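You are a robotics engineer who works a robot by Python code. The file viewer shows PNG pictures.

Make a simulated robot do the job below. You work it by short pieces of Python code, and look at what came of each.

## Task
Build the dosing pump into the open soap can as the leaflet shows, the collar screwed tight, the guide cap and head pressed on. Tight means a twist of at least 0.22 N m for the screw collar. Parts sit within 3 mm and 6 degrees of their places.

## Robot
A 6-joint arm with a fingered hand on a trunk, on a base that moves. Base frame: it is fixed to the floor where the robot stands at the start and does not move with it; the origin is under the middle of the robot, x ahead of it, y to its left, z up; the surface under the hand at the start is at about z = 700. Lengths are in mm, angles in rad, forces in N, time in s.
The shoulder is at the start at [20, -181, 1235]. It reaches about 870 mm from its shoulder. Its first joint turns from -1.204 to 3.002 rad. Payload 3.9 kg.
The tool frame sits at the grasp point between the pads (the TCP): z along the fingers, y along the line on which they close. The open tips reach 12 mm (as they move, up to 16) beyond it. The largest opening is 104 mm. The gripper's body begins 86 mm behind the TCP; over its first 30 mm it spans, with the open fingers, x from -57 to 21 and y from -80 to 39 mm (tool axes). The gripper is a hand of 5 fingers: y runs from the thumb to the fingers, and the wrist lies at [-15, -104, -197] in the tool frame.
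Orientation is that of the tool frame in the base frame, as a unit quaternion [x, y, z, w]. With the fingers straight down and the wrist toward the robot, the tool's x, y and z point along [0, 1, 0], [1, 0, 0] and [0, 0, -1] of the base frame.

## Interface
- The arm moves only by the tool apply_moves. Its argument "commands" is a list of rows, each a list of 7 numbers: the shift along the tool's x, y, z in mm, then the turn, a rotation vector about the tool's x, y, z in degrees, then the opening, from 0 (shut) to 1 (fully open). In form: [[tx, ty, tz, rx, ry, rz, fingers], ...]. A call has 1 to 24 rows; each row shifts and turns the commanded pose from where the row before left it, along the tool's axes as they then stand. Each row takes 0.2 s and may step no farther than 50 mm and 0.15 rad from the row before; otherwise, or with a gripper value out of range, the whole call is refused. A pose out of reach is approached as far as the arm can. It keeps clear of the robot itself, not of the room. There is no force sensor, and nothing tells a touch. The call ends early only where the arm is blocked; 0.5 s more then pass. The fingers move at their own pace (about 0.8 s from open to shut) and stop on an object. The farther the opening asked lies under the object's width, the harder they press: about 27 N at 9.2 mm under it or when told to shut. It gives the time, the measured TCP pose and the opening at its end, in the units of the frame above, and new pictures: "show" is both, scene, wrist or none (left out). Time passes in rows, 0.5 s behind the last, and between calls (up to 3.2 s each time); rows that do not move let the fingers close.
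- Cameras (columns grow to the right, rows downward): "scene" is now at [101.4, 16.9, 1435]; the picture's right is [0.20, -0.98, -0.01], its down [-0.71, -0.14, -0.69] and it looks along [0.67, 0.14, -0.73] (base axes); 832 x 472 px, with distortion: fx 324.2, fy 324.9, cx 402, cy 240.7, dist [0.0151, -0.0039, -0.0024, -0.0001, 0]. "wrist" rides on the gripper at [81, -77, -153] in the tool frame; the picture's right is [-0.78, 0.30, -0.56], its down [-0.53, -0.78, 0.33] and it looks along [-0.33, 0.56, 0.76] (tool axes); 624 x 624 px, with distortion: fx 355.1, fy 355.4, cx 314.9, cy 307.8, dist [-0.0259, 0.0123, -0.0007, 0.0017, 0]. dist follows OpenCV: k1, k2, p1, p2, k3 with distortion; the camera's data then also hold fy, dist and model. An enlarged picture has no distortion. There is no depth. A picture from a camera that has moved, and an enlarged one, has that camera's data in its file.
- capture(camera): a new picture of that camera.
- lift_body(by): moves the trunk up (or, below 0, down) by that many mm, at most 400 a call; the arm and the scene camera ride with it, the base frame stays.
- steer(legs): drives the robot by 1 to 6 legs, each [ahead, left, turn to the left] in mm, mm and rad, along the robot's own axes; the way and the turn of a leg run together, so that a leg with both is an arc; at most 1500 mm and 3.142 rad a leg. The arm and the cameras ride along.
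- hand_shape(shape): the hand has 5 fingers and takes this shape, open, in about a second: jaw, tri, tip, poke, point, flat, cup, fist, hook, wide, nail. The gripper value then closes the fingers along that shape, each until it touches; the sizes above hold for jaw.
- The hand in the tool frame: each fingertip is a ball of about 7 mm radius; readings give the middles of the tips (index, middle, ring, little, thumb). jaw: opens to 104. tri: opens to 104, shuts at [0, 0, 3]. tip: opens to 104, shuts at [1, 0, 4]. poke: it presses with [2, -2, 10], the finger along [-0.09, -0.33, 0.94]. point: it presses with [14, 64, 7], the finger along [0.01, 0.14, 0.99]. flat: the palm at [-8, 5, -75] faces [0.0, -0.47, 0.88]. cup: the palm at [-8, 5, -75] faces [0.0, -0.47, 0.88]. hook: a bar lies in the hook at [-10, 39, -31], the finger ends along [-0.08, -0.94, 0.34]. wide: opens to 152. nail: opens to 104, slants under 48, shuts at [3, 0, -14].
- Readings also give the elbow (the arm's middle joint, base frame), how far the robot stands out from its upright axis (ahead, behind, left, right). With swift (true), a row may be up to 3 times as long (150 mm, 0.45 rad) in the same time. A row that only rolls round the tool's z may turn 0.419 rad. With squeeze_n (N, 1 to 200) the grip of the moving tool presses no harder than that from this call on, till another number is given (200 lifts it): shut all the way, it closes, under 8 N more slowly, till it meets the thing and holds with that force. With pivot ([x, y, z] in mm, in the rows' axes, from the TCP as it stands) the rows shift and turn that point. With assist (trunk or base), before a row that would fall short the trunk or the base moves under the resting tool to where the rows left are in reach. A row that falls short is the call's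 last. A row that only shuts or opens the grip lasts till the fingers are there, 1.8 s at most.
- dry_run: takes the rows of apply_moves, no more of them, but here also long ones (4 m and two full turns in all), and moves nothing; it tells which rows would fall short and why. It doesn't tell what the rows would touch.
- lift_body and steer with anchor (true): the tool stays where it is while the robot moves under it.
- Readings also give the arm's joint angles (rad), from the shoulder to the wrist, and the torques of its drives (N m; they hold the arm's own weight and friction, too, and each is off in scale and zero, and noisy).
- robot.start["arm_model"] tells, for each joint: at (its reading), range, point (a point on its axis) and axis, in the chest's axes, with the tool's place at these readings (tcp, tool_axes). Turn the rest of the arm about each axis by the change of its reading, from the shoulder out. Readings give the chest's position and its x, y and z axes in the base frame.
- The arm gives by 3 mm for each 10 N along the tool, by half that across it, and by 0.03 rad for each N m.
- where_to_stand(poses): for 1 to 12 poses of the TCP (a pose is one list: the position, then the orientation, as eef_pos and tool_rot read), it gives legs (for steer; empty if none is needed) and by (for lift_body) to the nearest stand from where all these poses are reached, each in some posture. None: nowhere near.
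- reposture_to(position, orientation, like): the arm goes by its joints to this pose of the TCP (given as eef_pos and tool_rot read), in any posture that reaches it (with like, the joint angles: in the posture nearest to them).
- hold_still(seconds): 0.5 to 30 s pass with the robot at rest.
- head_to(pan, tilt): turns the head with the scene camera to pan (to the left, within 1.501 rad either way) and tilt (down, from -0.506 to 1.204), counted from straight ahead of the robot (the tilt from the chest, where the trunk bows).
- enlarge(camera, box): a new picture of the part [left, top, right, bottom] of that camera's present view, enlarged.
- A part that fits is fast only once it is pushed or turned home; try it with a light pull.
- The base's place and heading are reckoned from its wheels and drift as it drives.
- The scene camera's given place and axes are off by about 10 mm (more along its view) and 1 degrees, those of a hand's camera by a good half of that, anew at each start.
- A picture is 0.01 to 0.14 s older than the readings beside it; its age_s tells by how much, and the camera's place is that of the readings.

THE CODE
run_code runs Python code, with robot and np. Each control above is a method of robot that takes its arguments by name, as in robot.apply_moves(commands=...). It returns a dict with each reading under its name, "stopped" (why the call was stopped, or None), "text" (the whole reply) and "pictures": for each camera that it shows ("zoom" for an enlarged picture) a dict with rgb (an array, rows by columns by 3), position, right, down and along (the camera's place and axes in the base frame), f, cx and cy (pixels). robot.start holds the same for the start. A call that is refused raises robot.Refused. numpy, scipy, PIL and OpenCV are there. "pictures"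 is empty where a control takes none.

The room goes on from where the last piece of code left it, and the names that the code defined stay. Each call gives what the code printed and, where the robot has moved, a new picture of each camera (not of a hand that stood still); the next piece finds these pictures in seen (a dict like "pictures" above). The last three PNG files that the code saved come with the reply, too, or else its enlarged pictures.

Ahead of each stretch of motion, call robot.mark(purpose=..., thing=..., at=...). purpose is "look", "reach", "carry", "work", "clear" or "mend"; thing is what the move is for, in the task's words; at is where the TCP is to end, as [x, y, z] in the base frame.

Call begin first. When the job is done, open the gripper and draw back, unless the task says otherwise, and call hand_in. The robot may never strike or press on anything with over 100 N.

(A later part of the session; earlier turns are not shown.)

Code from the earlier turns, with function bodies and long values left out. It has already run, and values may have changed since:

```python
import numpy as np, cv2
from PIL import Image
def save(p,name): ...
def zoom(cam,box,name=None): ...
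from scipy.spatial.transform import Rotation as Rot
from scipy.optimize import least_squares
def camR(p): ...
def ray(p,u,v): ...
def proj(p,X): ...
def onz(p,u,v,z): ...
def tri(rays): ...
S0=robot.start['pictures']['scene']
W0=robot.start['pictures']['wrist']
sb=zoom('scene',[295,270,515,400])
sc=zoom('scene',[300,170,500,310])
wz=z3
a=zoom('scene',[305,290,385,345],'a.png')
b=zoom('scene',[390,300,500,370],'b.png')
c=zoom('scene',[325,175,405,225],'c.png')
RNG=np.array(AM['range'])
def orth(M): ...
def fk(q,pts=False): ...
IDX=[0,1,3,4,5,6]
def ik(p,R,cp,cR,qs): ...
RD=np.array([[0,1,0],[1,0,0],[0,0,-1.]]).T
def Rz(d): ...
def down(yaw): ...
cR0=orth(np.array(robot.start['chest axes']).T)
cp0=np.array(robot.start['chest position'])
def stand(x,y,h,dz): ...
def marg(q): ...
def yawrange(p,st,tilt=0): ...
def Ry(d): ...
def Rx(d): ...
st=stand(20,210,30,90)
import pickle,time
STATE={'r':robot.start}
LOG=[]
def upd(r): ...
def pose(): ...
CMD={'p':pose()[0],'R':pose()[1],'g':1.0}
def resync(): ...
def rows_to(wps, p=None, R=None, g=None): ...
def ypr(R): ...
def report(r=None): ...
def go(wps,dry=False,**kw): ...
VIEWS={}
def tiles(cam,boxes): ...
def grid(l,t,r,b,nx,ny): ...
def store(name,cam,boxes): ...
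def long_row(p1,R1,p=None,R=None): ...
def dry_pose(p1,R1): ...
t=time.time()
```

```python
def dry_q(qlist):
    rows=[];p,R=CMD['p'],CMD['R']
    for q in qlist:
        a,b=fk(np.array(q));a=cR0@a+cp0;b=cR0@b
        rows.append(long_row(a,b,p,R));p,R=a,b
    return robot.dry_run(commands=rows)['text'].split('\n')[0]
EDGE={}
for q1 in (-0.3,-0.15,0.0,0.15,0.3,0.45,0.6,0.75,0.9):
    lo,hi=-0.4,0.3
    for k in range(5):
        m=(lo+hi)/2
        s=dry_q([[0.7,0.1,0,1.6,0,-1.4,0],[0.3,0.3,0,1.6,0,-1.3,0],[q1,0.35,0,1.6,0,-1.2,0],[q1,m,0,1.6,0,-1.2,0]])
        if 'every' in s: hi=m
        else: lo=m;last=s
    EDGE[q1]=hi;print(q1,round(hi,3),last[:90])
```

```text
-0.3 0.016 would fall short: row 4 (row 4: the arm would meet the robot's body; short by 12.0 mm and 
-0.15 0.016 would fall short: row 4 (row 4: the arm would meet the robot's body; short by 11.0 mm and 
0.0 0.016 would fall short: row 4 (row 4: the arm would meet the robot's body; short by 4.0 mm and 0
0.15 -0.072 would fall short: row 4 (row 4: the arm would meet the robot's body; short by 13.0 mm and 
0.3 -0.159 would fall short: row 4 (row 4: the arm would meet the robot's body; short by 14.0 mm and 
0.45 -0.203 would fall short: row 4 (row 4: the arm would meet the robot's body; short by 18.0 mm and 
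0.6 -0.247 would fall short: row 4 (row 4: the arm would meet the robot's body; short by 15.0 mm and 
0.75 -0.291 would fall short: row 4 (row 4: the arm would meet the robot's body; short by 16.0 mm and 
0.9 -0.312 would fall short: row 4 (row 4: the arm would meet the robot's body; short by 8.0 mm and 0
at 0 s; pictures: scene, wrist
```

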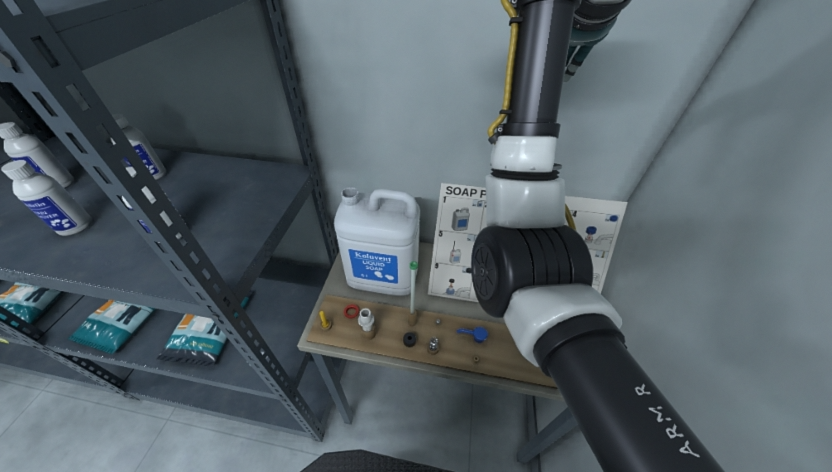

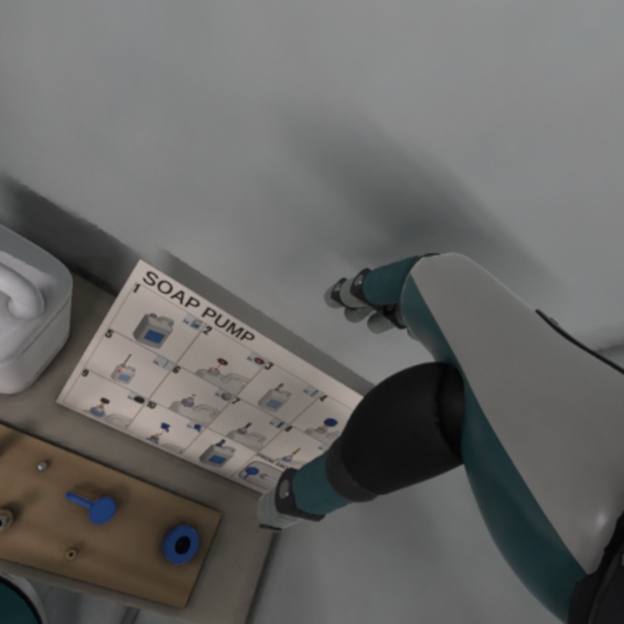

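```python
EQ=np.array([-0.3,0,0.15,0.3,0.45,0.6,0.75,0.9,1.3]);EV=np.array([0.02,0.02,-0.07,-0.16,-0.2,-0.245,-0.29,-0.31,-0.4])
def marg(q):
    m=np.minimum(q-RNG[:,0],RNG[:,1]-q)[IDX]; m[2]=min(m[2],q[3]-0.35)
    return min(m.min(),q[1]-np.interp(q[0],EQ,EV))
def yawset(p,st,tilt=0,lim=0.04):
    s='';qs=[0.7,0,0,1.3,0,-1.4,0]
    for y in range(-60,135,15):
        q,e=ik(p,down(y)@Ry(tilt),*st,qs)
        s+=('#' if e<0.5 and marg(q)>lim else '.')
        if y in(-15,75): s+='|'
    return s
P={'gasket':(505,238,718),'gasketUp':(505,238,950),'piston':(450,286,770),'pistonUp':(470,280,950),'collar':(482,-224,725),'neck':(635,248,995),'neckhi':(635,248,1120)}
print('yaw -60..-15|0..75|90..120'); print(list(P))
for s in [(20,210,45,90),(20,260,40,90),(0,280,40,90),(0,280,30,90),(0,330,30,80),(-20,330,30,70),(0,220,55,90),(-30,260,45,70),(0,300,40,60)]:
    st=stand(*s)
    print(s,'  '.join(yawset(p,st) for n,p in P.items()))
```

```text
yaw -60..-15|0..75|90..120
['gasket', 'gasketUp', 'piston', 'pistonUp', 'collar', 'neck', 'neckhi']
(20, 210, 45, 90) #...|######|###  .#.#|#####.|###  ....|...###|###  ....|..####|###  ###.|###...|...  .###|######|###  ....|.#####|###
(20, 260, 40, 90) ...#|######|###  .#.#|####..|.##  ....|..####|###  ....|..####|###  ###.|##....|...  .###|######|###  ....|.#####|##.
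(0, 280, 40, 90) ####|######|###  .###|###...|.##  ....|.#####|###  ....|######|###  ###.|#.....|...  .###|######|###  ....|######|##.
(0, 280, 30, 90) ....|.#####|###  ....|######|###  ....|...###|###  ....|..####|###  ####|##....|...  ####|######|##.  ..##|######|#..
(0, 330, 30, 80) #..#|######|###  ####|######|###  ....|..####|###  ....|.#####|###  ####|#.....|...  ####|######|##.  ....|######|#..
(-20, 330, 30, 70) ####|######|###  .###|######|###  ....|.#####|###  ....|######|###  ####|#.....|...  ####|######|##.  ...#|######|#..
(0, 220, 55, 90) ####|######|###  ...#|#.....|...  ....|######|###  ..##|###...|...  ##..|###...|...  ..##|......|.##  ....|......|..#
(-30, 260, 45, 70) ####|######|###  ..##|##....|..#  ....|######|###  ..##|###...|.##  ###.|##....|...  .###|######|###  ....|##...#|##.
(0, 300, 40, 60) ####|######|###  ..##|#.....|..#  ....|.#####|###  ...#|###...|..#  ##..|##....|...  ..##|######|###  ....|##...#|##.
at 0 s; pictures: none, as the robot has not moved
```

```python
st=stand(-10,300,35,80)
for n,p,y,t in [('gasket',(505,238,718),0,0),('gasket',(505,238,718),0,-15),('gup',(505,238,1030),10,0),('body',(450,178,800),20,0),('collar',(482,-224,725),-15,0),('piston',(450,286,770),45,0),('head',(490,-87,740),-20,0),('neck',(635,248,995),-40,0),('neck',(635,248,995),100,0),('neckhi',(635,248,1120),60,0),('tube',(500,80,930),20,45),('tubeup',(635,248,1290),20,45),('start',(593,212,1228),0,0)]:
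    q,e=ik(p,down(y)@Ry(t),*st,[0.5,0.3,0,1.6,0,-1.3,0]);print(n,y,t,q[IDX],round(e,1),round(marg(q),2))
robot.mark(purpose='look',thing='floor to the left, before driving to the soap can',at=[604,-89,1228])
r=upd(robot.head_to(pan=1.2,tilt=1.0));print(r['text'])
```

```text
gasket 0 0 [-0.12  0.18  1.49 -0.29 -0.83  0.83] 0.0 0.16
gasket 0 -15 [-0.03  0.08  1.38 -0.59 -0.96  0.8 ] 0.0 0.06
gup 10 0 [-0.07  0.78  2.4   0.34 -1.67  0.9 ] 0.0 0.11
body 20 0 [-0.52  0.54  1.99  0.08 -0.83  0.65] 0.0 0.52
collar -15 0 [-0.62  0.89  0.95  0.52 -0.04  1.  ] 0.0 0.54
piston 45 0 [-0.25  0.27  1.87  0.33 -0.93 -0.12] 0.0 0.25
head -20 0 [-0.7   0.87  1.39 -0.1  -0.48  1.71] 0.0 0.45
neck -40 0 [ 0.51  0.26  1.59 -0.38 -1.81  1.08] 0.0 0.19
neck 100 0 [ 0.62  0.74  1.35  1.29 -1.74 -1.11] 0.0 0.27
neckhi 60 0 [ 0.52  0.96  1.81  1.21 -1.54 -0.16] 0.0 0.47
tube 20 45 [-0.54  1.39  1.24  2.86 -0.89 -0.75] 47.0 0.0
tubeup 20 45 [ 0.55  1.4   1.76  1.75 -1.16  0.77] 0.0 0.75
start 0 0 [ 0.6   0.99  2.18  0.76 -2.01  0.92] 13.0 0.0
time_s: 1.7
eef_pos: [603.7, -88.4, 1227.8]
tool_rot: [0.707, 0.707, 0.0, -0.001]
finger_gap: 103.5
shape: jaw
fingertips: [[6.1, 58.1, 2.2], [-12.2, 59.2, 3.4], [-27.9, 59.3, -0.2], [-42.9, 56.6, -19.2], [0.2, -58.5, 2.0]]
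joint angles: [1.311, -0.339, 0.0, 1.368, -0.3, -2.007, 0.075]
joint torques: [22.69, -1.36, 0.14, 5.87, -0.42, 0.58, -0.02]
elbow: [327.6, -69.4, 1170.0]
trunk travel left (down, up): [-340.0, 117.0]
robot x, y, heading: [-2.2, -5.0, -0.003]
stands out: [680.0, 284.0, 284.0, 284.0]
chest position: [-17.7, -0.4, 1235.7]
chest axes: [[0.9992, 0.0, -0.0398], [0.0, 1.0, 0.0011], [0.0398, -0.0011, 0.9992]]
head pan, tilt: [1.201, 0.998]
at 2 s; pictures: scene, wrist
```

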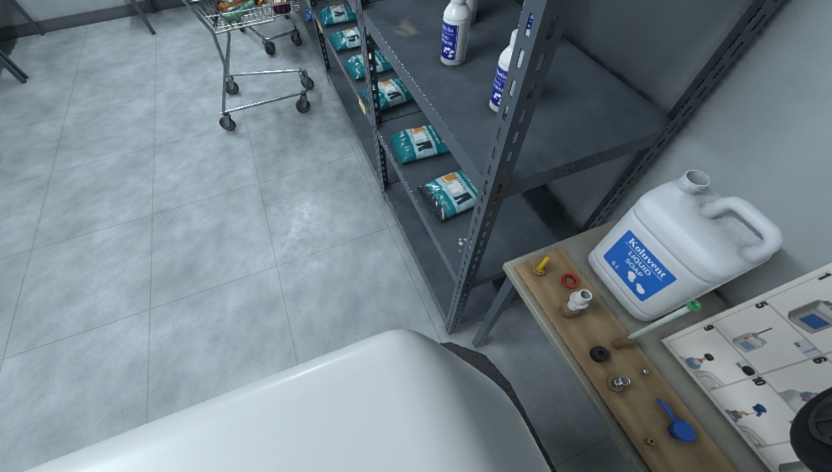

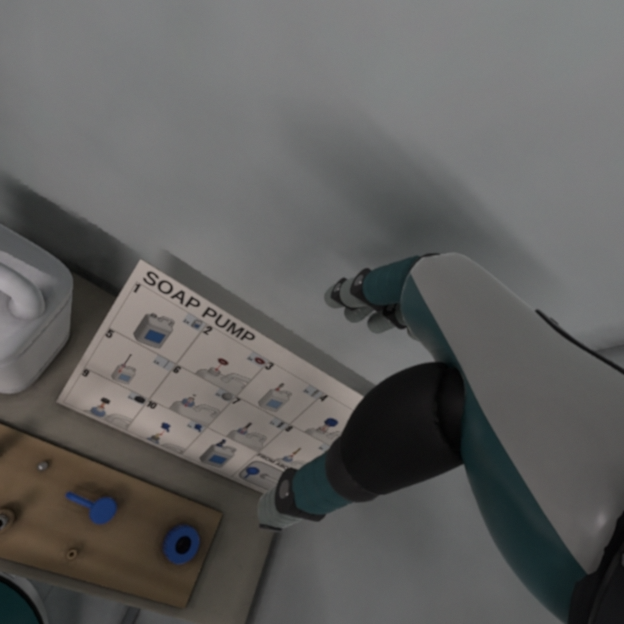

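```python
print({k:v for k,v in STATE['r']['pictures']['scene'].items() if k!='rgb'})
store('s1','scene',grid(500,160,832,472,2,3))
KEY=[('gasket',(505,238,718),0,0),('gup',(505,238,1030),20,0),('body',(450,178,800),20,0),('bodyup',(470,190,1000),40,0),('collar',(482,-224,725),-10,0),('piston',(450,286,770),50,0),('pup',(480,280,1000),50,0),('head',(490,-87,740),-10,0),('neck',(635,248,995),-30,0),('neck',(635,248,995),100,0),('neckhi',(635,248,1120),70,0),('tube',(500,80,930),-10,30),('tubeup',(635,248,1290),10,30)]
def score(s,show=False):
    st=stand(*s);ms=[]
    for n,p,y,t in KEY:
        q,e=ik(p,down(y)@Ry(t),*st,[0.3,0.3,0,1.6,0,-1.3,0])
        m=min(marg(q),abs(q[5])-0.2)-e/200;ms.append(m)
        if show: print('  ',n,y,t,q[IDX],round(e,1),round(m,2))
    return min(ms),np.mean(np.minimum(ms,0.3))
res=[]
for x in (-70,-40,-10):
  for y in (220,270,320):
    for h in (20,27,34):
      for dz in (50,90):
        res.append((score((x,y,h,dz)),(x,y,h,dz)))
res.sort(reverse=True)
for r_ in res[:8]: print(np.round(r_[0],2),r_[1])
score(res[0][1],True)
Image.new('RGB',(8,8)).save('n.png')
```

```text
{'position': array([  38.1,   71.1, 1418.4]), 'right': array([ 0.93, -0.36, -0.04]), 'down': array([-0.33, -0.78, -0.53]), 'along': array([ 0.16,  0.51, -0.85]), 'f': 324.2, 'cx': 402.0, 'cy': 240.7, 'fy': 324.9, 'dist': array([ 0.02, -0.  , -0.  , -0.  ,  0.  ]), 'model': 'radial', 'age_s': 0.053}
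[0.07 0.2 ] (-40, 270, 27, 90)
[0.07 0.18] (-40, 320, 20, 50)
[0.06 0.16] (-40, 270, 27, 50)
[0.05 0.21] (-70, 220, 34, 50)
[0.05 0.24] (-70, 220, 34, 90)
[0.02 0.21] (-40, 320, 20, 90)
[0.01 0.17] (-10, 320, 20, 90)
[0.01 0.17] (-40, 270, 20, 90)
   gasket 0 0 [ 0.12  0.02  1.23 -0.38 -0.76  0.68] 0.0 0.07
   gup 20 0 [ 0.3   0.21  2.13  0.13 -1.75  0.2 ] 0.0 0.26
   body 20 0 [-0.18  0.25  1.84  0.11 -0.98  0.23] 0.0 0.23
   bodyup 40 0 [-0.04  0.76  2.27  0.68 -1.36  0.26] 0.0 0.25
   collar -10 0 [-0.23  0.84  0.95  0.94 -0.3   0.21] 0.0 0.1
   piston 50 0 [ 0.03  0.08  1.64  0.35 -1.04 -0.46] 0.0 0.08
   pup 50 0 [ 0.26  0.24  2.12  0.46 -1.69 -0.17] 0.0 0.32
   head -10 0 [-0.3   0.7   1.33  0.21 -0.53  0.89] 0.0 0.33
   neck -30 0 [ 0.67  0.04  1.32 -0.49 -1.56  0.88] 0.0 0.31
   neck 100 0 [ 0.99  0.38  0.87  0.89 -1.77 -1.36] 0.0 0.24
   neckhi 70 0 [ 0.91  0.45  1.42  0.86 -1.81 -0.61] 0.0 0.2
   tube -10 30 [-0.79  1.36  1.87 -0.22 -0.34  2.38] 3.3 0.12
   tubeup 10 30 [ 1.06  0.52  1.65  0.75 -1.86  0.67] 0.0 0.15
at 2 s; pictures: n.png
```

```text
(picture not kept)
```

```python
print(score((-45,295,24,70),True))
print('table right edge',onz(W0,277,532,700),onz(W0,250,622,700))
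for x in (750,770,790):
    for uv in [(625,205),(700,88)]:
        o,d=ray(S0,*uv);print('corner',o+d*(x-o[0])/d[0])
go([((590,-165,1150),down(-2),0.9,40),((485,-250,985),down(-9),0.62,40)],dry=True)
```

```text
gasket 0 0 [ 0.13  0.03  1.3  -0.31 -0.82  0.57] 0.0 0.09
   gup 20 0 [ 0.36  0.24  2.13  0.19 -1.8   0.18] 0.0 0.21
   body 20 0 [-0.16  0.3   1.88  0.18 -1.03  0.18] 0.0 0.28
   bodyup 40 0 [ 0.02  0.81  2.25  0.78 -1.38  0.23] 0.0 0.26
   collar -10 0 [-0.14  0.88  0.91  1.08 -0.37  0.02] 0.0 0.17
   piston 50 0 [ 0.04  0.11  1.69  0.4  -1.12 -0.49] 0.0 0.11
   pup 50 0 [ 0.32  0.27  2.12  0.53 -1.74 -0.18] 0.0 0.27
   head -10 0 [-0.26  0.74  1.35  0.32 -0.57  0.76] 0.0 0.37
   neck -30 0 [ 0.72  0.03  1.32 -0.48 -1.58  0.82] 0.0 0.31
   neck 100 0 [ 1.09  0.36  0.76  0.84 -1.79 -1.43] 0.0 0.21
   neckhi 70 0 [ 1.    0.42  1.34  0.85 -1.85 -0.66] 0.0 0.16
   tube -10 30 [-0.73  1.4   1.87 -0.04 -0.31  2.2 ] 8.5 0.07
   tubeup 10 30 [ 1.15  0.48  1.56  0.73 -1.89  0.6 ] 0.0 0.12
(np.float64(0.06565797168587523), np.float64(0.19638031218764038))
table right edge [ 545.16 -395.13  700.  ] [ 411.18 -397.47  700.  ]
corner [ 750.   -357.35  952.23]
corner [ 750.   -356.73 1205.46]
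corner [ 770.   -368.89  937.34]
corner [ 770.   -368.25 1198.38]
corner [ 790.   -380.43  922.46]
corner [ 790.   -379.77 1191.3 ]
9 every row is in reach
fingertips at the last pose, as now bent (base frame): [[543.0, -253.0, 985.0], [541.0, -270.0, 984.0], [538.0, -287.0, 988.0], [534.0, -301.0, 1007.0], [426.0, -240.0, 985.0]]
at 2 s; pictures: scene, wrist
```

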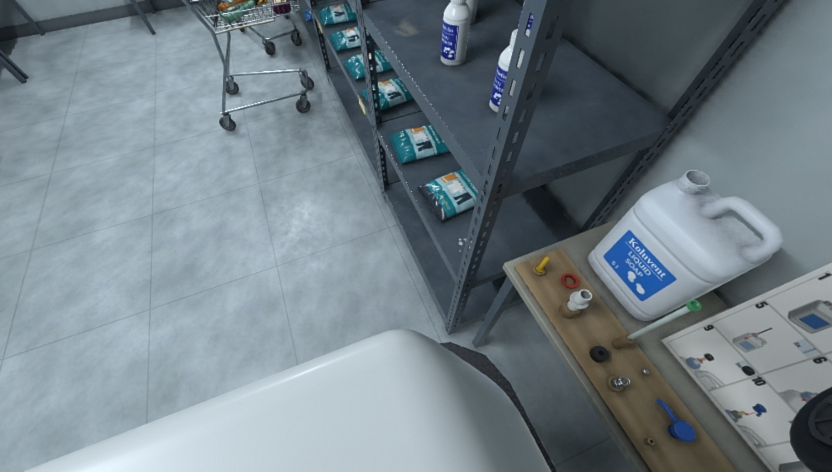

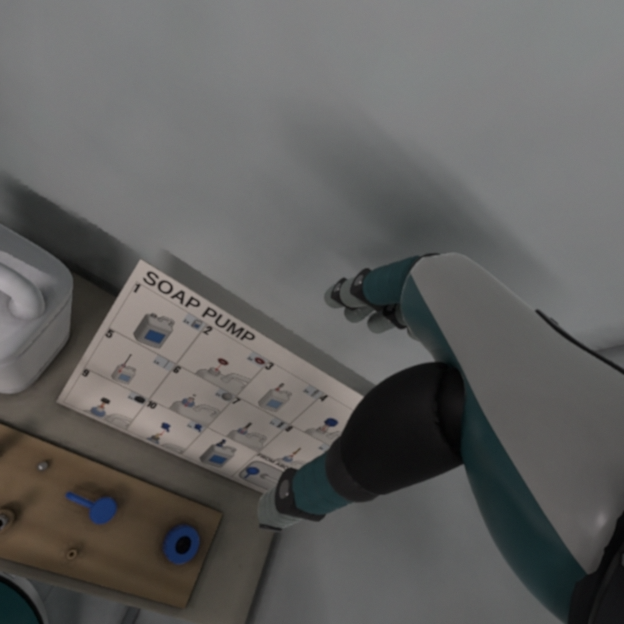

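```python
robot.mark(purpose='reach',thing='red gasket of the dosing pump',at=[500,260,1055])
r=go([((590,-165,1150),down(-2),0.9,40),((485,-250,985),down(-9),0.62,40)])
store('w1','wrist',grid(0,0,624,624,2,2))
r=upd(robot.lift_body(by=70));print(r['text'])
th=np.radians(24);d=Rz(-12)@np.array([-43,300,0])/np.sinc(th/2/np.pi)
print(d)
r=upd(robot.steer(legs=[[float(d[0]),float(d[1]),float(th)]]));print(r['text'])
resync();report()
save(VIEWS['w1']['full'],'a.png')
```

```text
t 4.5 stopped None pos [ 485.4 -250.9  987.8] ypr [-9.08 -0.24 -0.1 ] gap 66.9 | meas-cmd [ 0.4 -0.9  2.8] [-0.25 -0.06 -0.08]
  q [0.48, 0.012, 0.0, 2.103, -0.094, -1.901, 0.094] tau [16.03, 2.26, -0.22, 6.83, -0.48, 0.55, -0.02]
time_s: 6.0
eef_pos: [483.9, -248.9, 1057.7]
tool_rot: [0.761, 0.649, 0.0, 0.001]
finger_gap: 66.9
shape: jaw
fingertips: [[6.1, 39.4, 3.6], [-11.2, 39.9, 4.1], [-27.2, 39.7, -0.1], [-43.2, 42.4, -12.7], [-0.6, -40.0, 3.3]]
joint angles: [0.454, 0.01, 0.0, 2.075, -0.093, -1.878, 0.098]
joint torques: [16.03, 1.45, 0.14, 7.07, -0.61, 0.53, -0.08]
elbow: [178.5, -185.5, 1023.8]
trunk travel left (down, up): [-410.0, 47.0]
robot x, y, heading: [-2.2, -5.0, -0.003]
stands out: [553.0, 284.0, 284.0, 315.0]
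chest position: [-26.1, -2.5, 1306.9]
chest axes: [[1.0, 0.0, -0.0077], [0.0, 1.0, 0.002], [0.0077, -0.002, 1.0]]
head pan, tilt: [1.201, 0.998]
[ 20.46 304.61   0.  ]
time_s: 8.5
eef_pos: [500.9, 268.9, 1058.4]
tool_rot: [0.605, 0.797, -0.001, 0.002]
finger_gap: 66.9
shape: jaw
fingertips: [[6.1, 39.4, 3.6], [-11.2, 39.9, 4.1], [-27.2, 39.7, -0.1], [-43.2, 42.4, -12.7], [-0.6, -40.0, 3.3]]
joint angles: [0.457, 0.012, 0.0, 2.075, -0.091, -1.881, 0.098]
joint torques: [15.03, 2.04, 0.14, 6.75, -0.48, 0.67, 0.06]
elbow: [198.6, 203.1, 1023.8]
trunk travel left (down, up): [-410.0, 47.0]
robot x, y, heading: [-41.1, 294.4, 0.431]
stands out: [553.0, 306.0, 285.0, 314.0]
chest position: [-67.4, 280.2, 1307.4]
chest axes: [[0.909, 0.4167, -0.0078], [-0.4167, 0.909, 0.0011], [0.0075, 0.0023, 1.0]]
head pan, tilt: [1.201, 0.998]
t 8.5 stopped None pos [ 500.9  268.9 1058.4] ypr [15.6  -0.25 -0.05] gap 66.9 | meas-cmd [0. 0. 0.] [0. 0. 0.]
  q [0.457, 0.012, 0.0, 2.075, -0.091, -1.881, 0.098] tau [15.03, 2.04, 0.14, 6.75, -0.48, 0.67, 0.06]
at 9 s; pictures: scene, wrist, a.png
```

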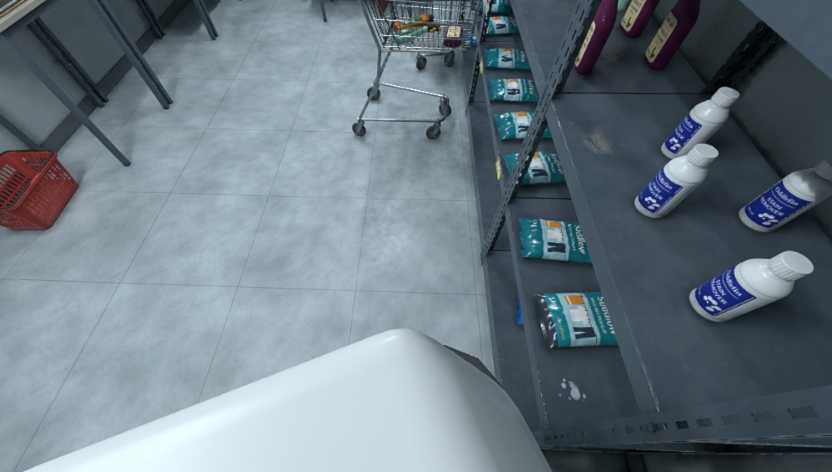

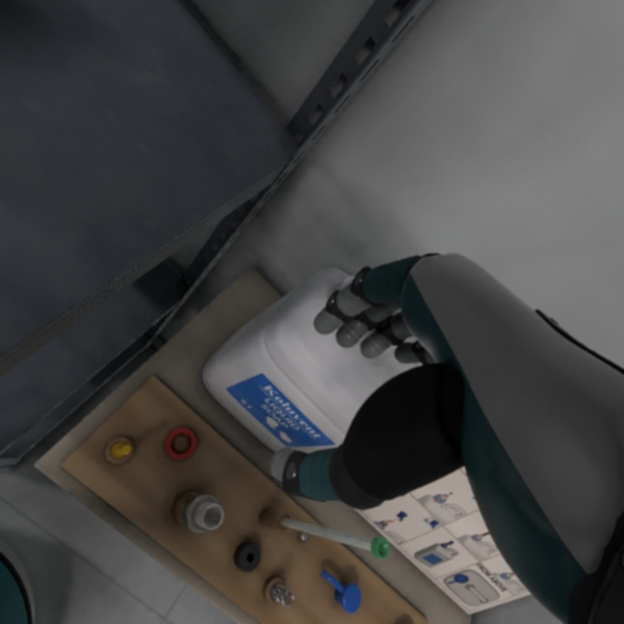

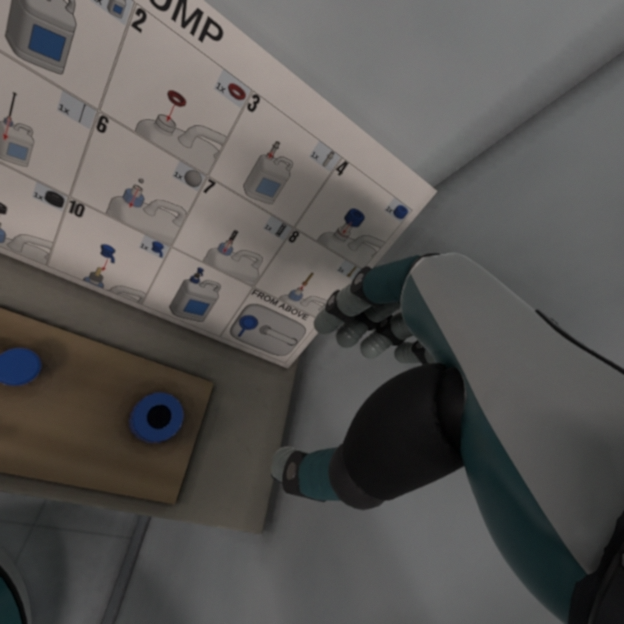

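```python
robot.mark(purpose='look',thing='soap can and pump parts',at=[501,269,1058])
r=upd(robot.head_to(pan=-0.66,tilt=0.8))
robot.mark(purpose='reach',thing='red gasket of the dosing pump',at=[505,238,718])
r=upd(robot.hand_shape(shape='tri'));print(r['text']);CMD['g']=1.0
v=store('w2','wrist',grid(0,312,624,624,4,2))
s=robot.capture(camera='scene')['pictures']['scene']
print({k:v for k,v in s.items() if k!='rgb'})
Image.new('RGB',(8,8)).save('n.png')
```

```text
time_s: 11.7
eef_pos: [502.8, 267.2, 1057.5]
tool_rot: [0.605, 0.797, -0.001, 0.002]
finger_gap: 102.2
shape: tri
fingertips: [[8.6, 56.9, 3.0], [-9.0, 58.8, 3.3], [-24.6, -7.4, -53.1], [-37.2, -9.3, -56.3], [0.0, -59.5, 1.5]]
joint angles: [0.457, 0.01, 0.0, 2.075, -0.093, -1.881, 0.098]
joint torques: [16.07, 1.58, 0.03, 6.76, -0.53, 0.65, -0.01]
elbow: [198.6, 203.1, 1023.8]
trunk travel left (down, up): [-410.0, 47.0]
robot x, y, heading: [-41.1, 294.3, 0.431]
stands out: [559.0, 306.0, 285.0, 315.0]
chest position: [-66.2, 280.3, 1307.7]
chest axes: [[0.909, 0.4166, -0.0078], [-0.4166, 0.9091, 0.0021], [0.0079, 0.0013, 1.0]]
head pan, tilt: [-0.66, 0.801]
{'position': array([  42.6,  267.3, 1507.7]), 'right': array([-0.23, -0.97,  0.  ]), 'down': array([-0.7 ,  0.16, -0.69]), 'along': array([ 0.67, -0.16, -0.72]), 'f': 324.2, 'cx': 402.0, 'cy': 240.7, 'fy': 324.9, 'dist': array([ 0.02, -0.  , -0.  , -0.  ,  0.  ]), 'model': 'radial', 'age_s': 0.027}
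at 12 s; pictures: scene, wrist, n.png
```

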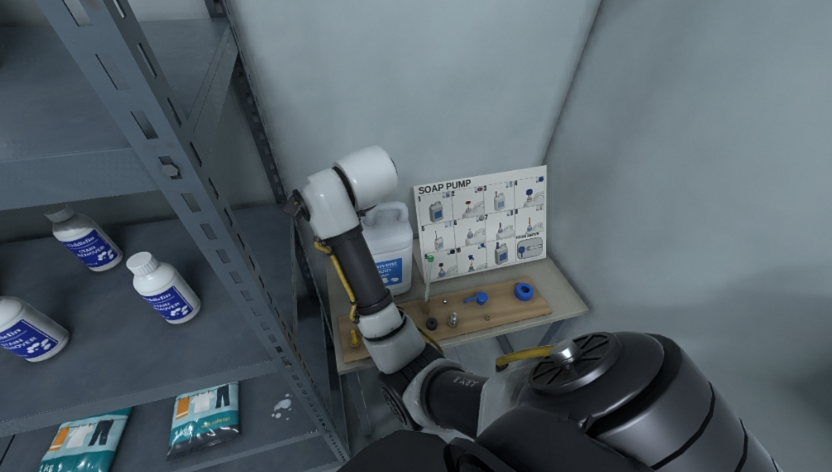

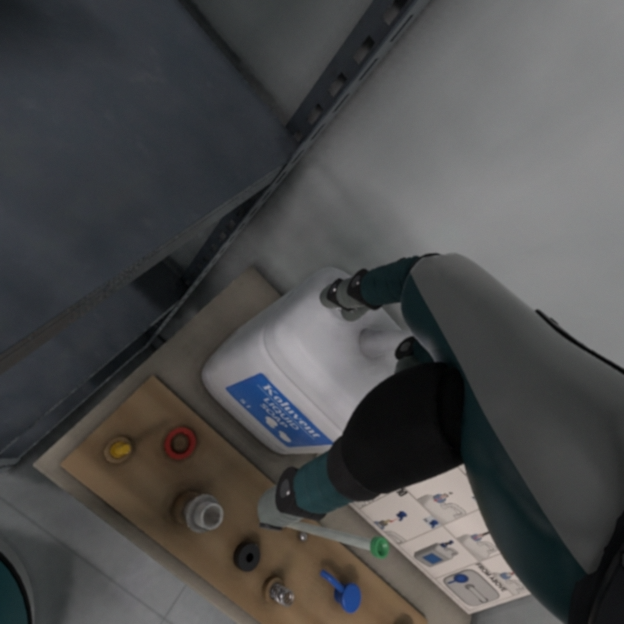

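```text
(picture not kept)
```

```python
from PIL import ImageDraw
store('s2','scene',[[405,160,555,245],[405,225,555,310],[400,270,550,355]])
def draw(p,pts=(),curves=(),name='a.png',col=(255,255,0)):
    im=p['rgb'].copy()
    for C in curves:
        uv=proj(p,C)
        for u,v in uv:
            if 0<=u<im.shape[1]-1 and 0<=v<im.shape[0]-1: im[int(round(v)),int(round(u))]=col
    for X in pts:
        u,v=proj(p,X)[0]; cv2.drawMarker(im,(int(round(u)),int(round(v))),col,cv2.MARKER_CROSS,8,1)
    if name: Image.fromarray(im).save(name)
    return im
def circ(c,r,n=(0,0,1),N=120):
    n=np.array(n,float);n/=np.linalg.norm(n);a=np.cross(n,[0,1,0]) if abs(n[1])<0.9 else np.cross(n,[1,0,0]);a/=np.linalg.norm(a);b=np.cross(n,a)
    t=np.linspace(0,2*np.pi,N,endpoint=False)
    return np.array(c)+r*(np.outer(np.cos(t),a)+np.outer(np.sin(t),b))
def tipsW():
    p,R=pose();return np.array(STATE['r']['fingertips'])@R.T+p
T=tipsW()
f1=zoom('wrist',[300,245,404,349]);f2=zoom('wrist',[235,445,339,549])
for p,n in((f1,'a.png'),(f2,'b.png')):
    draw(p,T,[circ(t,7,t-p['position']) for t in T],n)
p,R=pose();print(R.T@(f1['position']-p));print(np.round(R.T@camR(f1),4))
zoom('scene',[405,160,555,280],'c.png');
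```

```text
[  80.85  -76.58 -152.72]
[[-0.78 -0.53 -0.33]
 [ 0.3  -0.78  0.56]
 [-0.56  0.33  0.76]]
at 12 s; pictures: a.png, b.png, c.png
```

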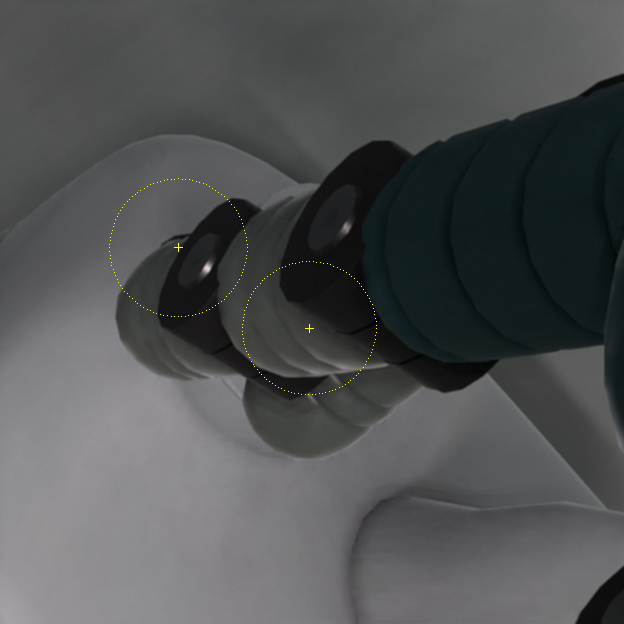

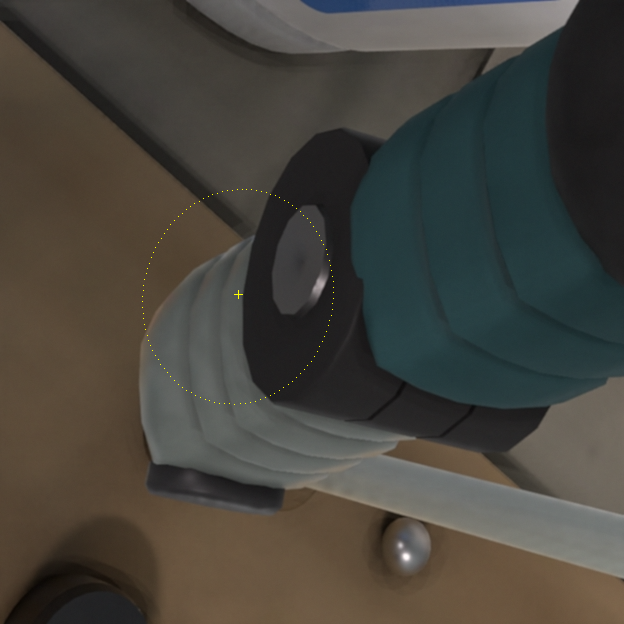

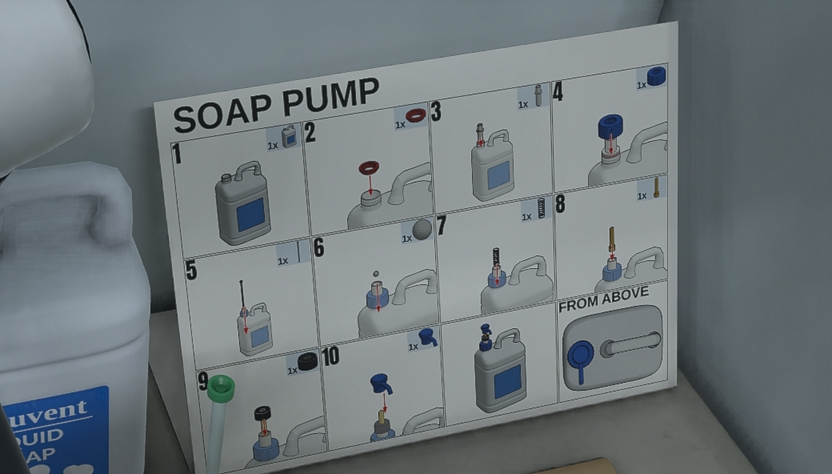

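```python
lz=zoom('scene',[405,160,555,280])
# leaflet plane guess
TL=np.array([752,52,957.]);BL=np.array([594,50,704.]);ey=np.array([0,-1.,0]);ev=(BL-TL);ev[1]=0;ev/=np.linalg.norm(ev)
def rect(p,O,e1,e2,W,H,s):
    a,b=np.meshgrid(np.arange(int(W*s))/s,np.arange(int(H*s))/s)
    X=O+a[...,None]*e1+b[...,None]*e2
    uv=proj(p,X.reshape(-1,3)).reshape(a.shape+(2,)).astype(np.float32)
    g=cv2.cvtColor(p['rgb'],cv2.COLOR_RGB2GRAY)
    im=cv2.remap(g,uv[...,0],uv[...,1],cv2.INTER_CUBIC)
    m=(uv[...,0]>2)&(uv[...,0]<g.shape[1]-3)&(uv[...,1]>2)&(uv[...,1]<g.shape[0]-3)
    return im,m
LO=TL-25*ey-25*ev;LW,LH,LS=480,350,2.0
def mosaic(v):
    out=np.zeros((int(LH*LS),int(LW*LS)),np.float32);M=np.zeros(out.shape,bool)
    for p in [v['full']]+v['tiles']:
        im,m=rect(p,LO,ey,ev,LW,LH,LS)
        im=im.astype(np.float32)
        if M.any() and (m&M).sum()>500: im*=np.median(out[m&M])/max(1,np.median(im[m&M]))
        out[m]=im[m];M|=m
    return np.clip(out,0,255).astype(np.uint8),M
MOS={k:mosaic(v) for k,v in VIEWS.items()}
ims=[cv2.resize(MOS[k][0],None,fx=0.45,fy=0.45,interpolation=cv2.INTER_AREA) for k in MOS]
print(list(MOS))
Image.fromarray(np.vstack([np.hstack(ims[:3]),np.hstack(ims[3:6])])).save('a.png')
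```

```text
['w0', 's0', 's1', 'w1', 'w2', 's2']
at 12 s; pictures: a.png
```

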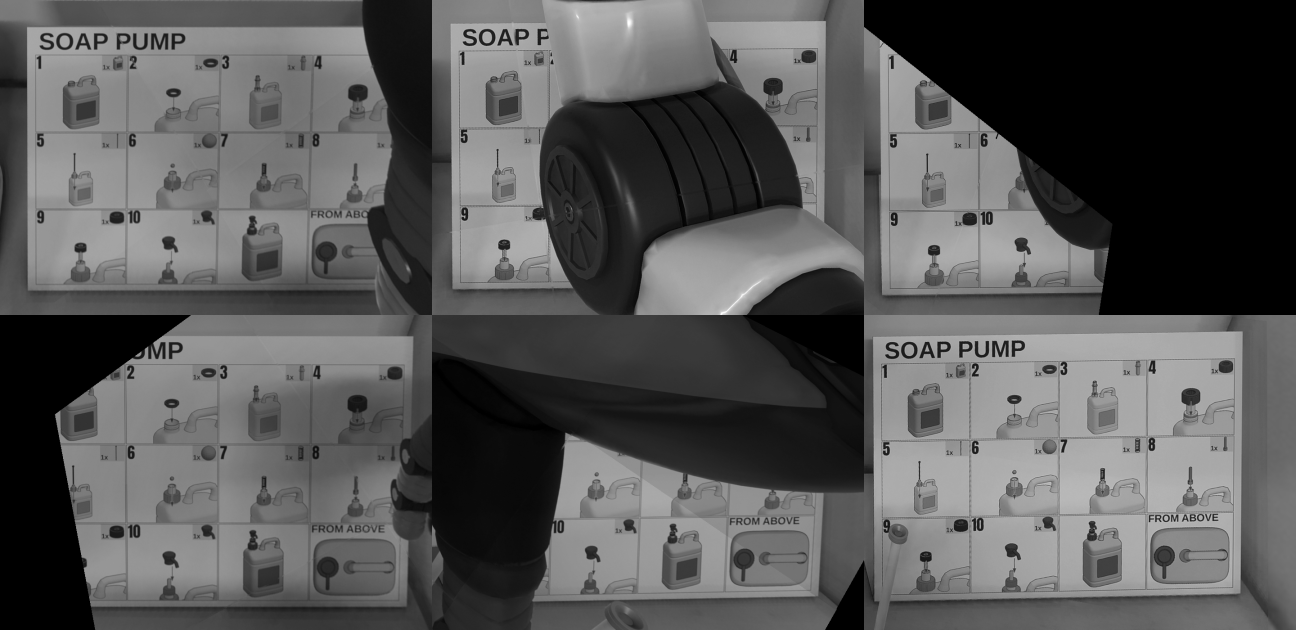

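```python
from scipy.sparse import lil_matrix
def hp(im):
    f=im.astype(np.float32);f=np.log(f+8);return cv2.GaussianBlur(f,(0,0),1.2)-cv2.GaussianBlur(f,(0,0),8)
def u8(f): return np.clip(128+f*260,0,255).astype(np.uint8)
sift=cv2.SIFT_create(3000)
def match_plane(ref,refM,im,M,feats,half=16,thr=0.85):
    A,B=hp(ref),hp(im)
    er=lambda m:cv2.erode(m.astype(np.uint8),np.ones((15,15),np.uint8))
    k1,d1=sift.detectAndCompute(u8(A),er(refM));k2,d2=sift.detectAndCompute(u8(B),er(M))
    if d2 is None or len(k2)<10: return {}
    ms=[m for m,n in cv2.BFMatcher().knnMatch(d1,d2,k=2) if m.distance<0.8*n.distance and np.hypot(*(np.array(k1[m.queryIdx].pt)-k2[m.trainIdx].pt))<90]
    if len(ms)<8: return {}
    H,inl=cv2.findHomography(np.float32([k1[m.queryIdx].pt for m in ms]),np.float32([k2[m.trainIdx].pt for m in ms]),cv2.RANSAC,2.5)
    if H is None or inl.sum()<8: return {}
    Bw=cv2.warpPerspective(B,H,ref.shape[::-1],flags=cv2.INTER_CUBIC|cv2.WARP_INVERSE_MAP)
    Mw=cv2.warpPerspective(er(M),H,ref.shape[::-1],flags=cv2.INTER_NEAREST|cv2.WARP_INVERSE_MAP)
    out={};S=5
    for i,(x,y) in enumerate(feats):
        if x-half-S<0 or y-half-S<0 or x+half+S>=A.shape[1] or y+half+S>=A.shape[0]: continue
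        if not Mw[y-half:y+half+1,x-half:x+half+1].all(): continue
        c=cv2.matchTemplate(Bw[y-half-S:y+half+S+1,x-half-S:x+half+S+1],A[y-half:y+half+1,x-half:x+half+1],cv2.TM_CCOEFF_NORMED)
        j,k=np.unravel_index(c.argmax(),c.shape)
        if c.max()<thr or j in(0,2*S) or k in(0,2*S): continue
        sub=lambda a,b,d:0.5*(a-d)/(a-2*b+d)
        q=np.array([x+k-S+sub(*c[j,k-1:k+2]),y+j-S+sub(*c[j-1:j+2,k]),1]);q=H@q
        out[i]=q[:2]/q[2]
    return out
ref,refM=MOS['s2']
fm=np.zeros(ref.shape,np.uint8);fm[60:600,50:815]=1;fm[440:,:110]=0
LF=[tuple(map(int,f[0])) for f in cv2.goodFeaturesToTrack(cv2.GaussianBlur(ref,(0,0),1.5),70,0.02,32,mask=fm,blockSize=15)]
OBS={}  # view -> {point id: unit dir in camera frame}
def cdir(v,X):
    p=v['full'];c=(X-p['position'])@camR(p);return c/np.linalg.norm(c)
def add_leaflet(k):
    v=VIEWS[k];im,M=mosaic(v)
    m={i:np.array(f,float) for i,f in enumerate(LF)} if k=='s2' else match_plane(ref,refM,im,M,LF)
    OBS.setdefault(k,{}).update({('L',i):cdir(v,LO+q[0]/LS*ey+q[1]/LS*ev) for i,q in m.items()});print(k,len(m))
for k in VIEWS: add_leaflet(k)
for k,v in VIEWS.items():
    if v['cam']=='wrist':
        p,R=v['tcp'];print(k,R.T@(v['full']['position']-p),np.degrees(Rot.from_matrix(R.T@camR(v['full'])).as_rotvec()))
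zoom('wrist',[90,410,250,570],'a.png');zoom('wrist',[230,490,400,624],'b.png');
```

```text
w0 65
s0 21
s1 9
w1 51
w2 23
s2 70
w0 [  80.92  -76.92 -152.58] [-38.58  38.57 143.64]
w1 [  81.88  -77.23 -151.57] [-38.67  38.46 143.64]
w2 [  80.85  -76.58 -152.72] [-38.53  38.57 143.7 ]
at 12 s; pictures: a.png, b.png
```

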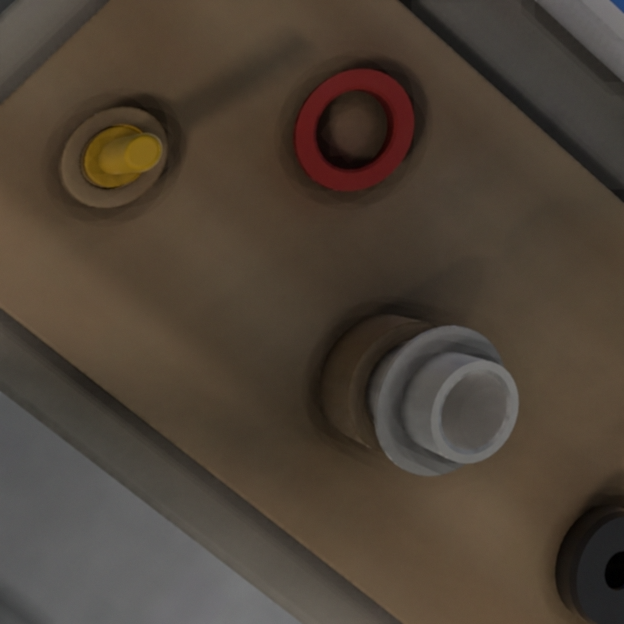

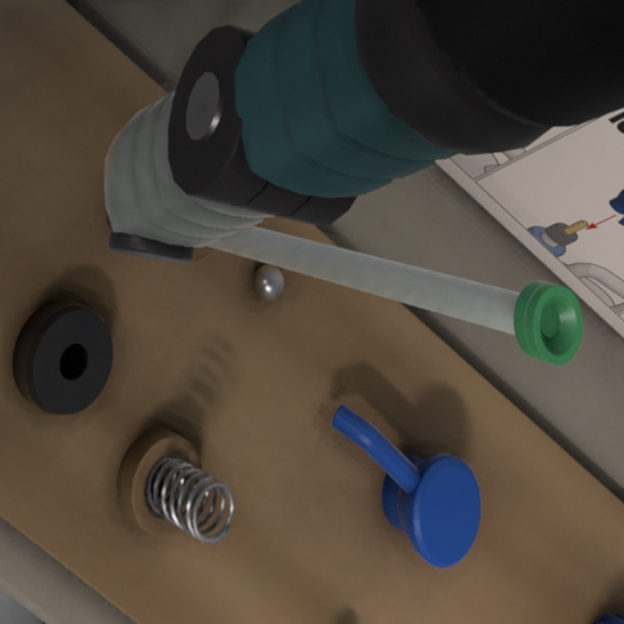

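```python
def pdir(p,u,v):
    o,d=ray(p,u,v);return camR(p).T@d
wa=zoom('wrist',[90,410,250,570]);wb=zoom('wrist',[230,490,400,624])
s0a=VIEWS['s0']['tiles']
TC=np.array([81,-77,-153.]);RC=orth(np.mean([VIEWS[k]['tcp'][1].T@camR(VIEWS[k]['full']) for k in('w0','w1','w2')],0))
TIPOBS=[(np.array([8.6,56.9,3.0]),pdir(f1,184,312),0.4),(np.array([-9.0,58.8,3.3]),pdir(f1,310,393),0.4),(np.array([0,-59.5,1.5]),pdir(f2,245,385),1.0)]
def addp(k,n,p,u,v): OBS.setdefault(k,{})[('P',n)]=pdir(p,u,v)
addp('s0','ball',sb,537.3,187.3);addp('w0','ball',wz,69.5,125);addp('w2','ball',wb,269,283)
addp('s0','head',sb,691.5,229.5);addp('w0','head',wz,258.5,261.5);addp('w2','head',wb,448,512)
addp('s0','gasket',sb,220,148.5);addp('w2','gasket',wa,355,129)
addp('s0','body',sb,270.5,157);addp('w2','body',wa,475,411)
addp('s0','piston',sb,110.5,156);addp('w2','piston',wa,144,151)
addp('s0','cap',sb,433,247);addp('w2','cap',wb,74,361)
addp('s0','tube',sc,462,320);addp('w2','tube',wb,560,324)
PRE={'w0','s0','s1','w1'}
CAL=dict(wrist=np.zeros(6),scene=np.zeros(6),drift=np.zeros(3),view={})
def rv(x): return Rot.from_rotvec(np.radians(x)).as_matrix()
def givenpose(v):
    p=v['full'];o=np.array(p['position'],float);R=camR(p)
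    if v['cam']=='wrist':   # average the two readings of the same thing
        tp,tR=v['tcp'];o=0.5*(o+tp+tR@TC);R=orth(R+tR@RC)
    return o,R
def truepose(k,cal=None,v=None):
    cal=cal or CAL;v=v or VIEWS[k]
    if 'gp' not in v: v['gp']=givenpose(v)
    o,R=v['gp'];c=cal[v['cam']]
    o=o+R@c[:3];R=R@rv(c[3:])
    if k in cal['view']:
        e=cal['view'][k];o=o+e[:3];R=rv(e[3:])@R
    if k in PRE:
        d=cal['drift'];Q=Rz(d[2]);o=Q@o+[d[0],d[1],0];R=Q@R
    return o,R
PTS={};CIRC={};COBS={}  # COBS: view -> {circle: dirs}
def circ_res(o,R,D,c,r,n=np.array([0,0,1.])):
    d=D@R.T;t=((c-o)@n)/(d@n);X=o+d*t[:,None];w=X-c;rr=np.linalg.norm(w,axis=1);u=w/rr[:,None]
    g=u-np.outer((u*d).sum(1)/(d@n),n)      # gradient of the radius wrt a shift of the ray
    return (rr-r)/np.linalg.norm(g,axis=1)/t
def ba(views=None,verbose=True,tips=True):
    ks=[k for k in (views or VIEWS) if k in OBS or k in COBS]
    cnt={}
    for k in ks:
        for n in OBS.get(k,{}): cnt[n]=cnt.get(n,0)+1
    names=[n for n in cnt if cnt[n]>1]
    for n in names:
        if n not in PTS: PTS[n]=tri([(truepose(k)[0],truepose(k)[1]@OBS[k][n]) for k in ks if n in OBS.get(k,{})])[0]
    cn=sorted({n for k in ks for n in COBS.get(k,{})})
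    ni={n:i for i,n in enumerate(names)}
    x0=np.r_[CAL['wrist'],CAL['scene'],CAL['drift'],np.concatenate([CAL['view'].get(k,np.zeros(6)) for k in ks]),np.concatenate([PTS[n] for n in names]),np.concatenate([CIRC[n] for n in cn]) if cn else []]
    o1=15;o2=o1+6*len(ks);o3=o2+3*len(names)
    pre={k:(np.array([ni[n] for n in OBS.get(k,{}) if n in ni],int),np.array([d for n,d in OBS.get(k,{}).items() if n in ni]),np.array([0.0004 if n[0]!='P' else 0.0008 for n in OBS.get(k,{}) if n in ni])) for k in ks}
    def unpack(x): return dict(wrist=x[:6],scene=x[6:12],drift=x[12:15],view={k:x[o1+6*i:o1+6*i+6] for i,k in enumerate(ks)}),x[o2:o3].reshape(-1,3),x[o3:].reshape(-1,4)
    def f(x,rep=False):
        cal,P,C=unpack(x);out=[cal['wrist']/([6]*3+[.6]*3),cal['scene']/([10]*3+[1]*3),cal['drift']/[15,15,1.5]]
        for k in ks:
            out.append(cal['view'][k]/([0.6]*3+[0.08]*3));o,R=truepose(k,cal);I,D,sg=pre[k];m=''
            if len(I):
                c=(P[I]-o)@R;c/=np.linalg.norm(c,axis=1)[:,None];e=((c-D)/sg[:,None]).ravel();out.append(e/(1+(e/2)**2)**.25);m+=' pts rms %.2f'%np.sqrt((e**2).mean())
            for n,D in COBS.get(k,{}).items():
                cc=C[cn.index(n)];e=circ_res(o,R,D,cc[:3],cc[3])/0.0004;out.append(e/(1+(e/2)**2)**.25*min(1,np.sqrt(12/len(D))));m+=' %s %.1f'%(n,np.sqrt((e**2).mean()))
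            if rep: print(k,cal['view'][k],m)
        o=TC+RC@cal['wrist'][:3];R=RC@rv(cal['wrist'][3:])
        if tips:
          for X,d,sg in TIPOBS:
            c=(X-o)@R;e=c-d*np.linalg.norm(c);out.append(e/sg)
            if rep: print('tip',e)
        return np.concatenate(out)
    s=least_squares(f,x0,method='lm',x_scale=1.0,max_nfev=len(x0)*15)
    cal,P,C=unpack(s.x);cal['view']={**CAL['view'],**cal['view']};CAL.update(cal)
    for n,i in ni.items(): PTS[n]=P[i]
    for i,n in enumerate(cn): CIRC[n]=C[i]
    if verbose:
        f(s.x,True);sd=np.sqrt(np.diag(np.linalg.pinv(s.jac.T@s.jac)))
        print('wrist',CAL['wrist'],'+-',sd[:6]);print('scene',CAL['scene'],'+-',sd[6:12]);print('drift',CAL['drift'])
        for n,i in ni.items():
            if n[0]=='P': print(n[1],P[i],'+-',sd[o2+3*i:o2+3*i+3])
        for i,n in enumerate(cn): print(n,C[i],'+-',sd[o3+4*i:o3+4*i+4])
t=time.time();ba();print(time.time()-t)
Image.new('RGB',(8,8)).save('n.png')
```

```text
w0 [ 0.08 -0.33  0.33 -0.04  0.01 -0.01]  pts rms 0.09
s0 [-0.05  0.07  0.15 -0.    0.02  0.01]  pts rms 0.27
s1 [ 0.02 -0.09  0.02 -0.02 -0.01 -0.02]  pts rms 0.17
w1 [-0.04  0.36 -0.13  0.01  0.03  0.03]  pts rms 0.08
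w2 [-0.08  0.06 -0.24  0.05 -0.02 -0.02]  pts rms 0.15
s2 [ 0.07 -0.05 -0.13  0.   -0.03  0.01]  pts rms 0.13
tip [-0.16  0.15  0.01]
tip [ 0.24 -0.14 -0.02]
tip [-0.16 -0.37  0.19]
wrist [-0.81 -7.38 -0.23 -0.12  0.08 -0.17] +- [0.62 0.54 1.59 0.12 0.15 0.13]
scene [  2.76   1.11 -11.85   0.33   0.27   0.33] +- [1.89 1.71 1.54 0.12 0.16 0.1 ]
drift [ 3.27 -0.41  0.88]
ball [519.16  17.84 715.01] +- [1.53 1.5  2.55]
head [497.52 -84.28 735.14] +- [1.49 1.66 2.43]
gasket [503.07 240.55 717.42] +- [1.68 1.08 3.06]
body [455.51 180.89 803.78] +- [1.37 1.11 2.58]
piston [454.23 290.94 771.25] +- [1.53 0.93 2.99]
cap [457.21  78.53 724.25] +- [1.44 1.38 2.71]
tube [506.88  81.57 938.22] +- [1.32 1.38 1.97]
11.442967891693115
at 12 s; pictures: n.png
```

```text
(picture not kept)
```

```python
from scipy.ndimage import map_coordinates, gaussian_filter
def withpose(p,o,R):
    q=dict(p);q.update(position=o,right=R[:,0],down=R[:,1],along=R[:,2]);return q
def cal_tile(k,p): return withpose(p,*truepose(k))
def pdirs(p,uv):
    d=np.c_[(uv[:,0]-p['cx'])/p['f'],(uv[:,1]-p['cy'])/p['f'],np.ones(len(uv))];return d/np.linalg.norm(d,axis=1)[:,None]
def edges(p,C,w=5,closed=True,thr=2.0,sign=0,sig=1.0):
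    uv=proj(p,C)
    t=(np.roll(uv,-1,0)-np.roll(uv,1,0)) if closed else np.gradient(uv,axis=0)
    n=np.c_[t[:,1],-t[:,0]];n/=np.linalg.norm(n,axis=1)[:,None]
    if closed and ((uv-uv.mean(0))*n).sum()<0: n=-n
    key='_sm%g'%sig
    if key not in p: p[key]=gaussian_filter(p['rgb'].astype(np.float32),(sig,sig,0))
    im=p[key];s=np.arange(-w-1,w+1.01,0.25);P=uv[:,None]+s[None,:,None]*n[:,None]
    V=np.stack([map_coordinates(im[...,c],[P[...,1],P[...,0]],order=1) for c in range(3)],-1)
    G=V[:,6:]-V[:,:-6];sm=s[3:-3]
    g=np.linalg.norm(G,axis=-1)/1.5 if sign==0 else sign*G.sum(-1)/1.5/1.73
    g=gaussian_filter(g,(0,1.5));j=g.argmax(1);ok=(j>0)&(j<len(sm)-1)&(g.max(1)>thr)
    H,W=im.shape[:2];ok&=(P[...,0].min(1)>0)&(P[...,0].max(1)<W-1)&(P[...,1].min(1)>0)&(P[...,1].max(1)<H-1)
    return uv+sm[j][:,None]*n,ok
def ell_inl(e,ok,tol=0.8):
    # RANSAC ellipse inliers
    E=e[ok].astype(np.float32)
    if len(E)<12: return ok&False
    best=None;rs=np.random.RandomState(0)
    def dist(el):
        (cx,cy),(a,b),an=el;an=np.radians(an);Q=np.array([[np.cos(an),np.sin(an)],[-np.sin(an),np.cos(an)]])
        w=(E-[cx,cy])@Q.T;r=np.hypot(w[:,0]/(a/2+1e-6),w[:,1]/(b/2+1e-6));return np.abs(r-1)*np.linalg.norm(w,axis=1)/r
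    for it in range(120):
        d=dist(cv2.fitEllipse(E[rs.choice(len(E),6,replace=False)]));m=d<tol
        if best is None or m.sum()>best.sum(): best=m
    if best.sum()>=6: best=dist(cv2.fitEllipse(E[best]))<tol*1.3
    out=ok.copy();out[ok]=best;return out
def best_tile(k,X,r=20):
    best=None
    for p in VIEWS[k]['tiles']:
        q=cal_tile(k,p);uv=proj(q,circ(X,r,N=12));H,W=p['rgb'].shape[:2]
        if (X-q['position'])@q['along']<=0: continue
        fr=((uv[:,0]>0)&(uv[:,0]<W)&(uv[:,1]>0)&(uv[:,1]<H)).mean()
        sc_=(round(fr,1),p['f'])
        if fr>0.5 and (best is None or sc_>best[0]): best=(sc_,q)
    return best and best[1]
def crop(p,X,r,size=200,im=None):
    u,v=proj(p,X)[0];h=r*p['f']/np.linalg.norm(X-p['position']);s=size/2/h
    M=np.array([[s,0,size/2-s*u],[0,s,size/2-s*v]]);return cv2.warpAffine(p['rgb'] if im is None else im,M,(size,size),flags=cv2.INTER_CUBIC),M
def fit_obs(n,ks,wmm=1.2,arc=None,sign=0,size=200):
    outs=[];c=CIRC[n]
    for k in ks:
        p=best_tile(k,c[:3],c[3])
        if p is None: continue
        w=max(2,wmm*p['f']/np.linalg.norm(c[:3]-p['position']));C=circ(c[:3],c[3],N=72)
        e,ok=edges(p,C,w,sign=sign)
        if arc is not None:
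            u=(C-c[:3])/c[3];h=p['position']-c[:3];h[2]=0;h/=np.linalg.norm(h);a=u@h;ok&=(a>=arc[0])&(a<=arc[1])
        ok=ell_inl(e,ok)
        if ok.sum()>=14: COBS.setdefault(k,{})[n]=pdirs(p,e[ok])
        im,M=crop(p,c[:3],c[3]*1.35,size);im=np.clip(im*1.4,0,255).astype(np.uint8)
        for q in e[ok]@M[:,:2].T+M[:,2]: cv2.circle(im,(int(round(q[0])),int(round(q[1]))),1,(0,255,0),-1)
        cv2.putText(im,n+' '+k,(2,12),0,0.45,(255,255,0),1);outs.append(im)
    return outs
def sheet(ims,name='a.png',nc=6):
    while len(ims)%nc: ims=ims+[np.zeros_like(ims[0])]
    Image.fromarray(np.vstack([np.hstack(ims[i:i+nc]) for i in range(0,len(ims),nc)])).save(name)
VIEWS['w2']['tiles']+=[wa,wb];VIEWS['s0']['tiles']+=[a,b,c] if False else [sb,sc];VIEWS['w0']['tiles']+=[wz]
def radius(k,p,X,u,v):
    q=cal_tile(k,p);return round(np.linalg.norm(onz(q,u,v,X[2])-X),1)
g=lambda n:PTS[('P',n)]
print('gasket',radius('w2',wa,g('gasket'),355,69),radius('w2',wa,g('gasket'),355,90))
print('body',radius('w2',wa,g('body'),518,405),radius('w2',wa,g('body'),508,405))
print('cap',radius('w2',wb,g('cap'),112,352),radius('w2',wb,g('cap'),87,359))
print('head',radius('w2',wb,g('head'),480,512),'tube',radius('w2',wb,g('tube'),582,324),'piston',radius('w2',wa,g('piston'),163,151))
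ims=[]
for k in ('s0','s1','s2','w2'):
    for X,r in ((g('gasket'),32),(g('body')-[0,0,30],60),(g('piston')-[0,0,30],50),(np.array([640,255,985.]),45)):
        p=best_tile(k,X,10)
        if p is not None and (k!='s2') and not(k=='w2' and X[2]>900): ims.append(crop(p,X,r,300)[0])
sheet(ims,nc=4)
```

```text
gasket 19.0 12.3
body 12.0 9.1
cap 14.4 4.8
head 15.8 tube 7.6 piston 4.9
at 12 s; pictures: a.png
```

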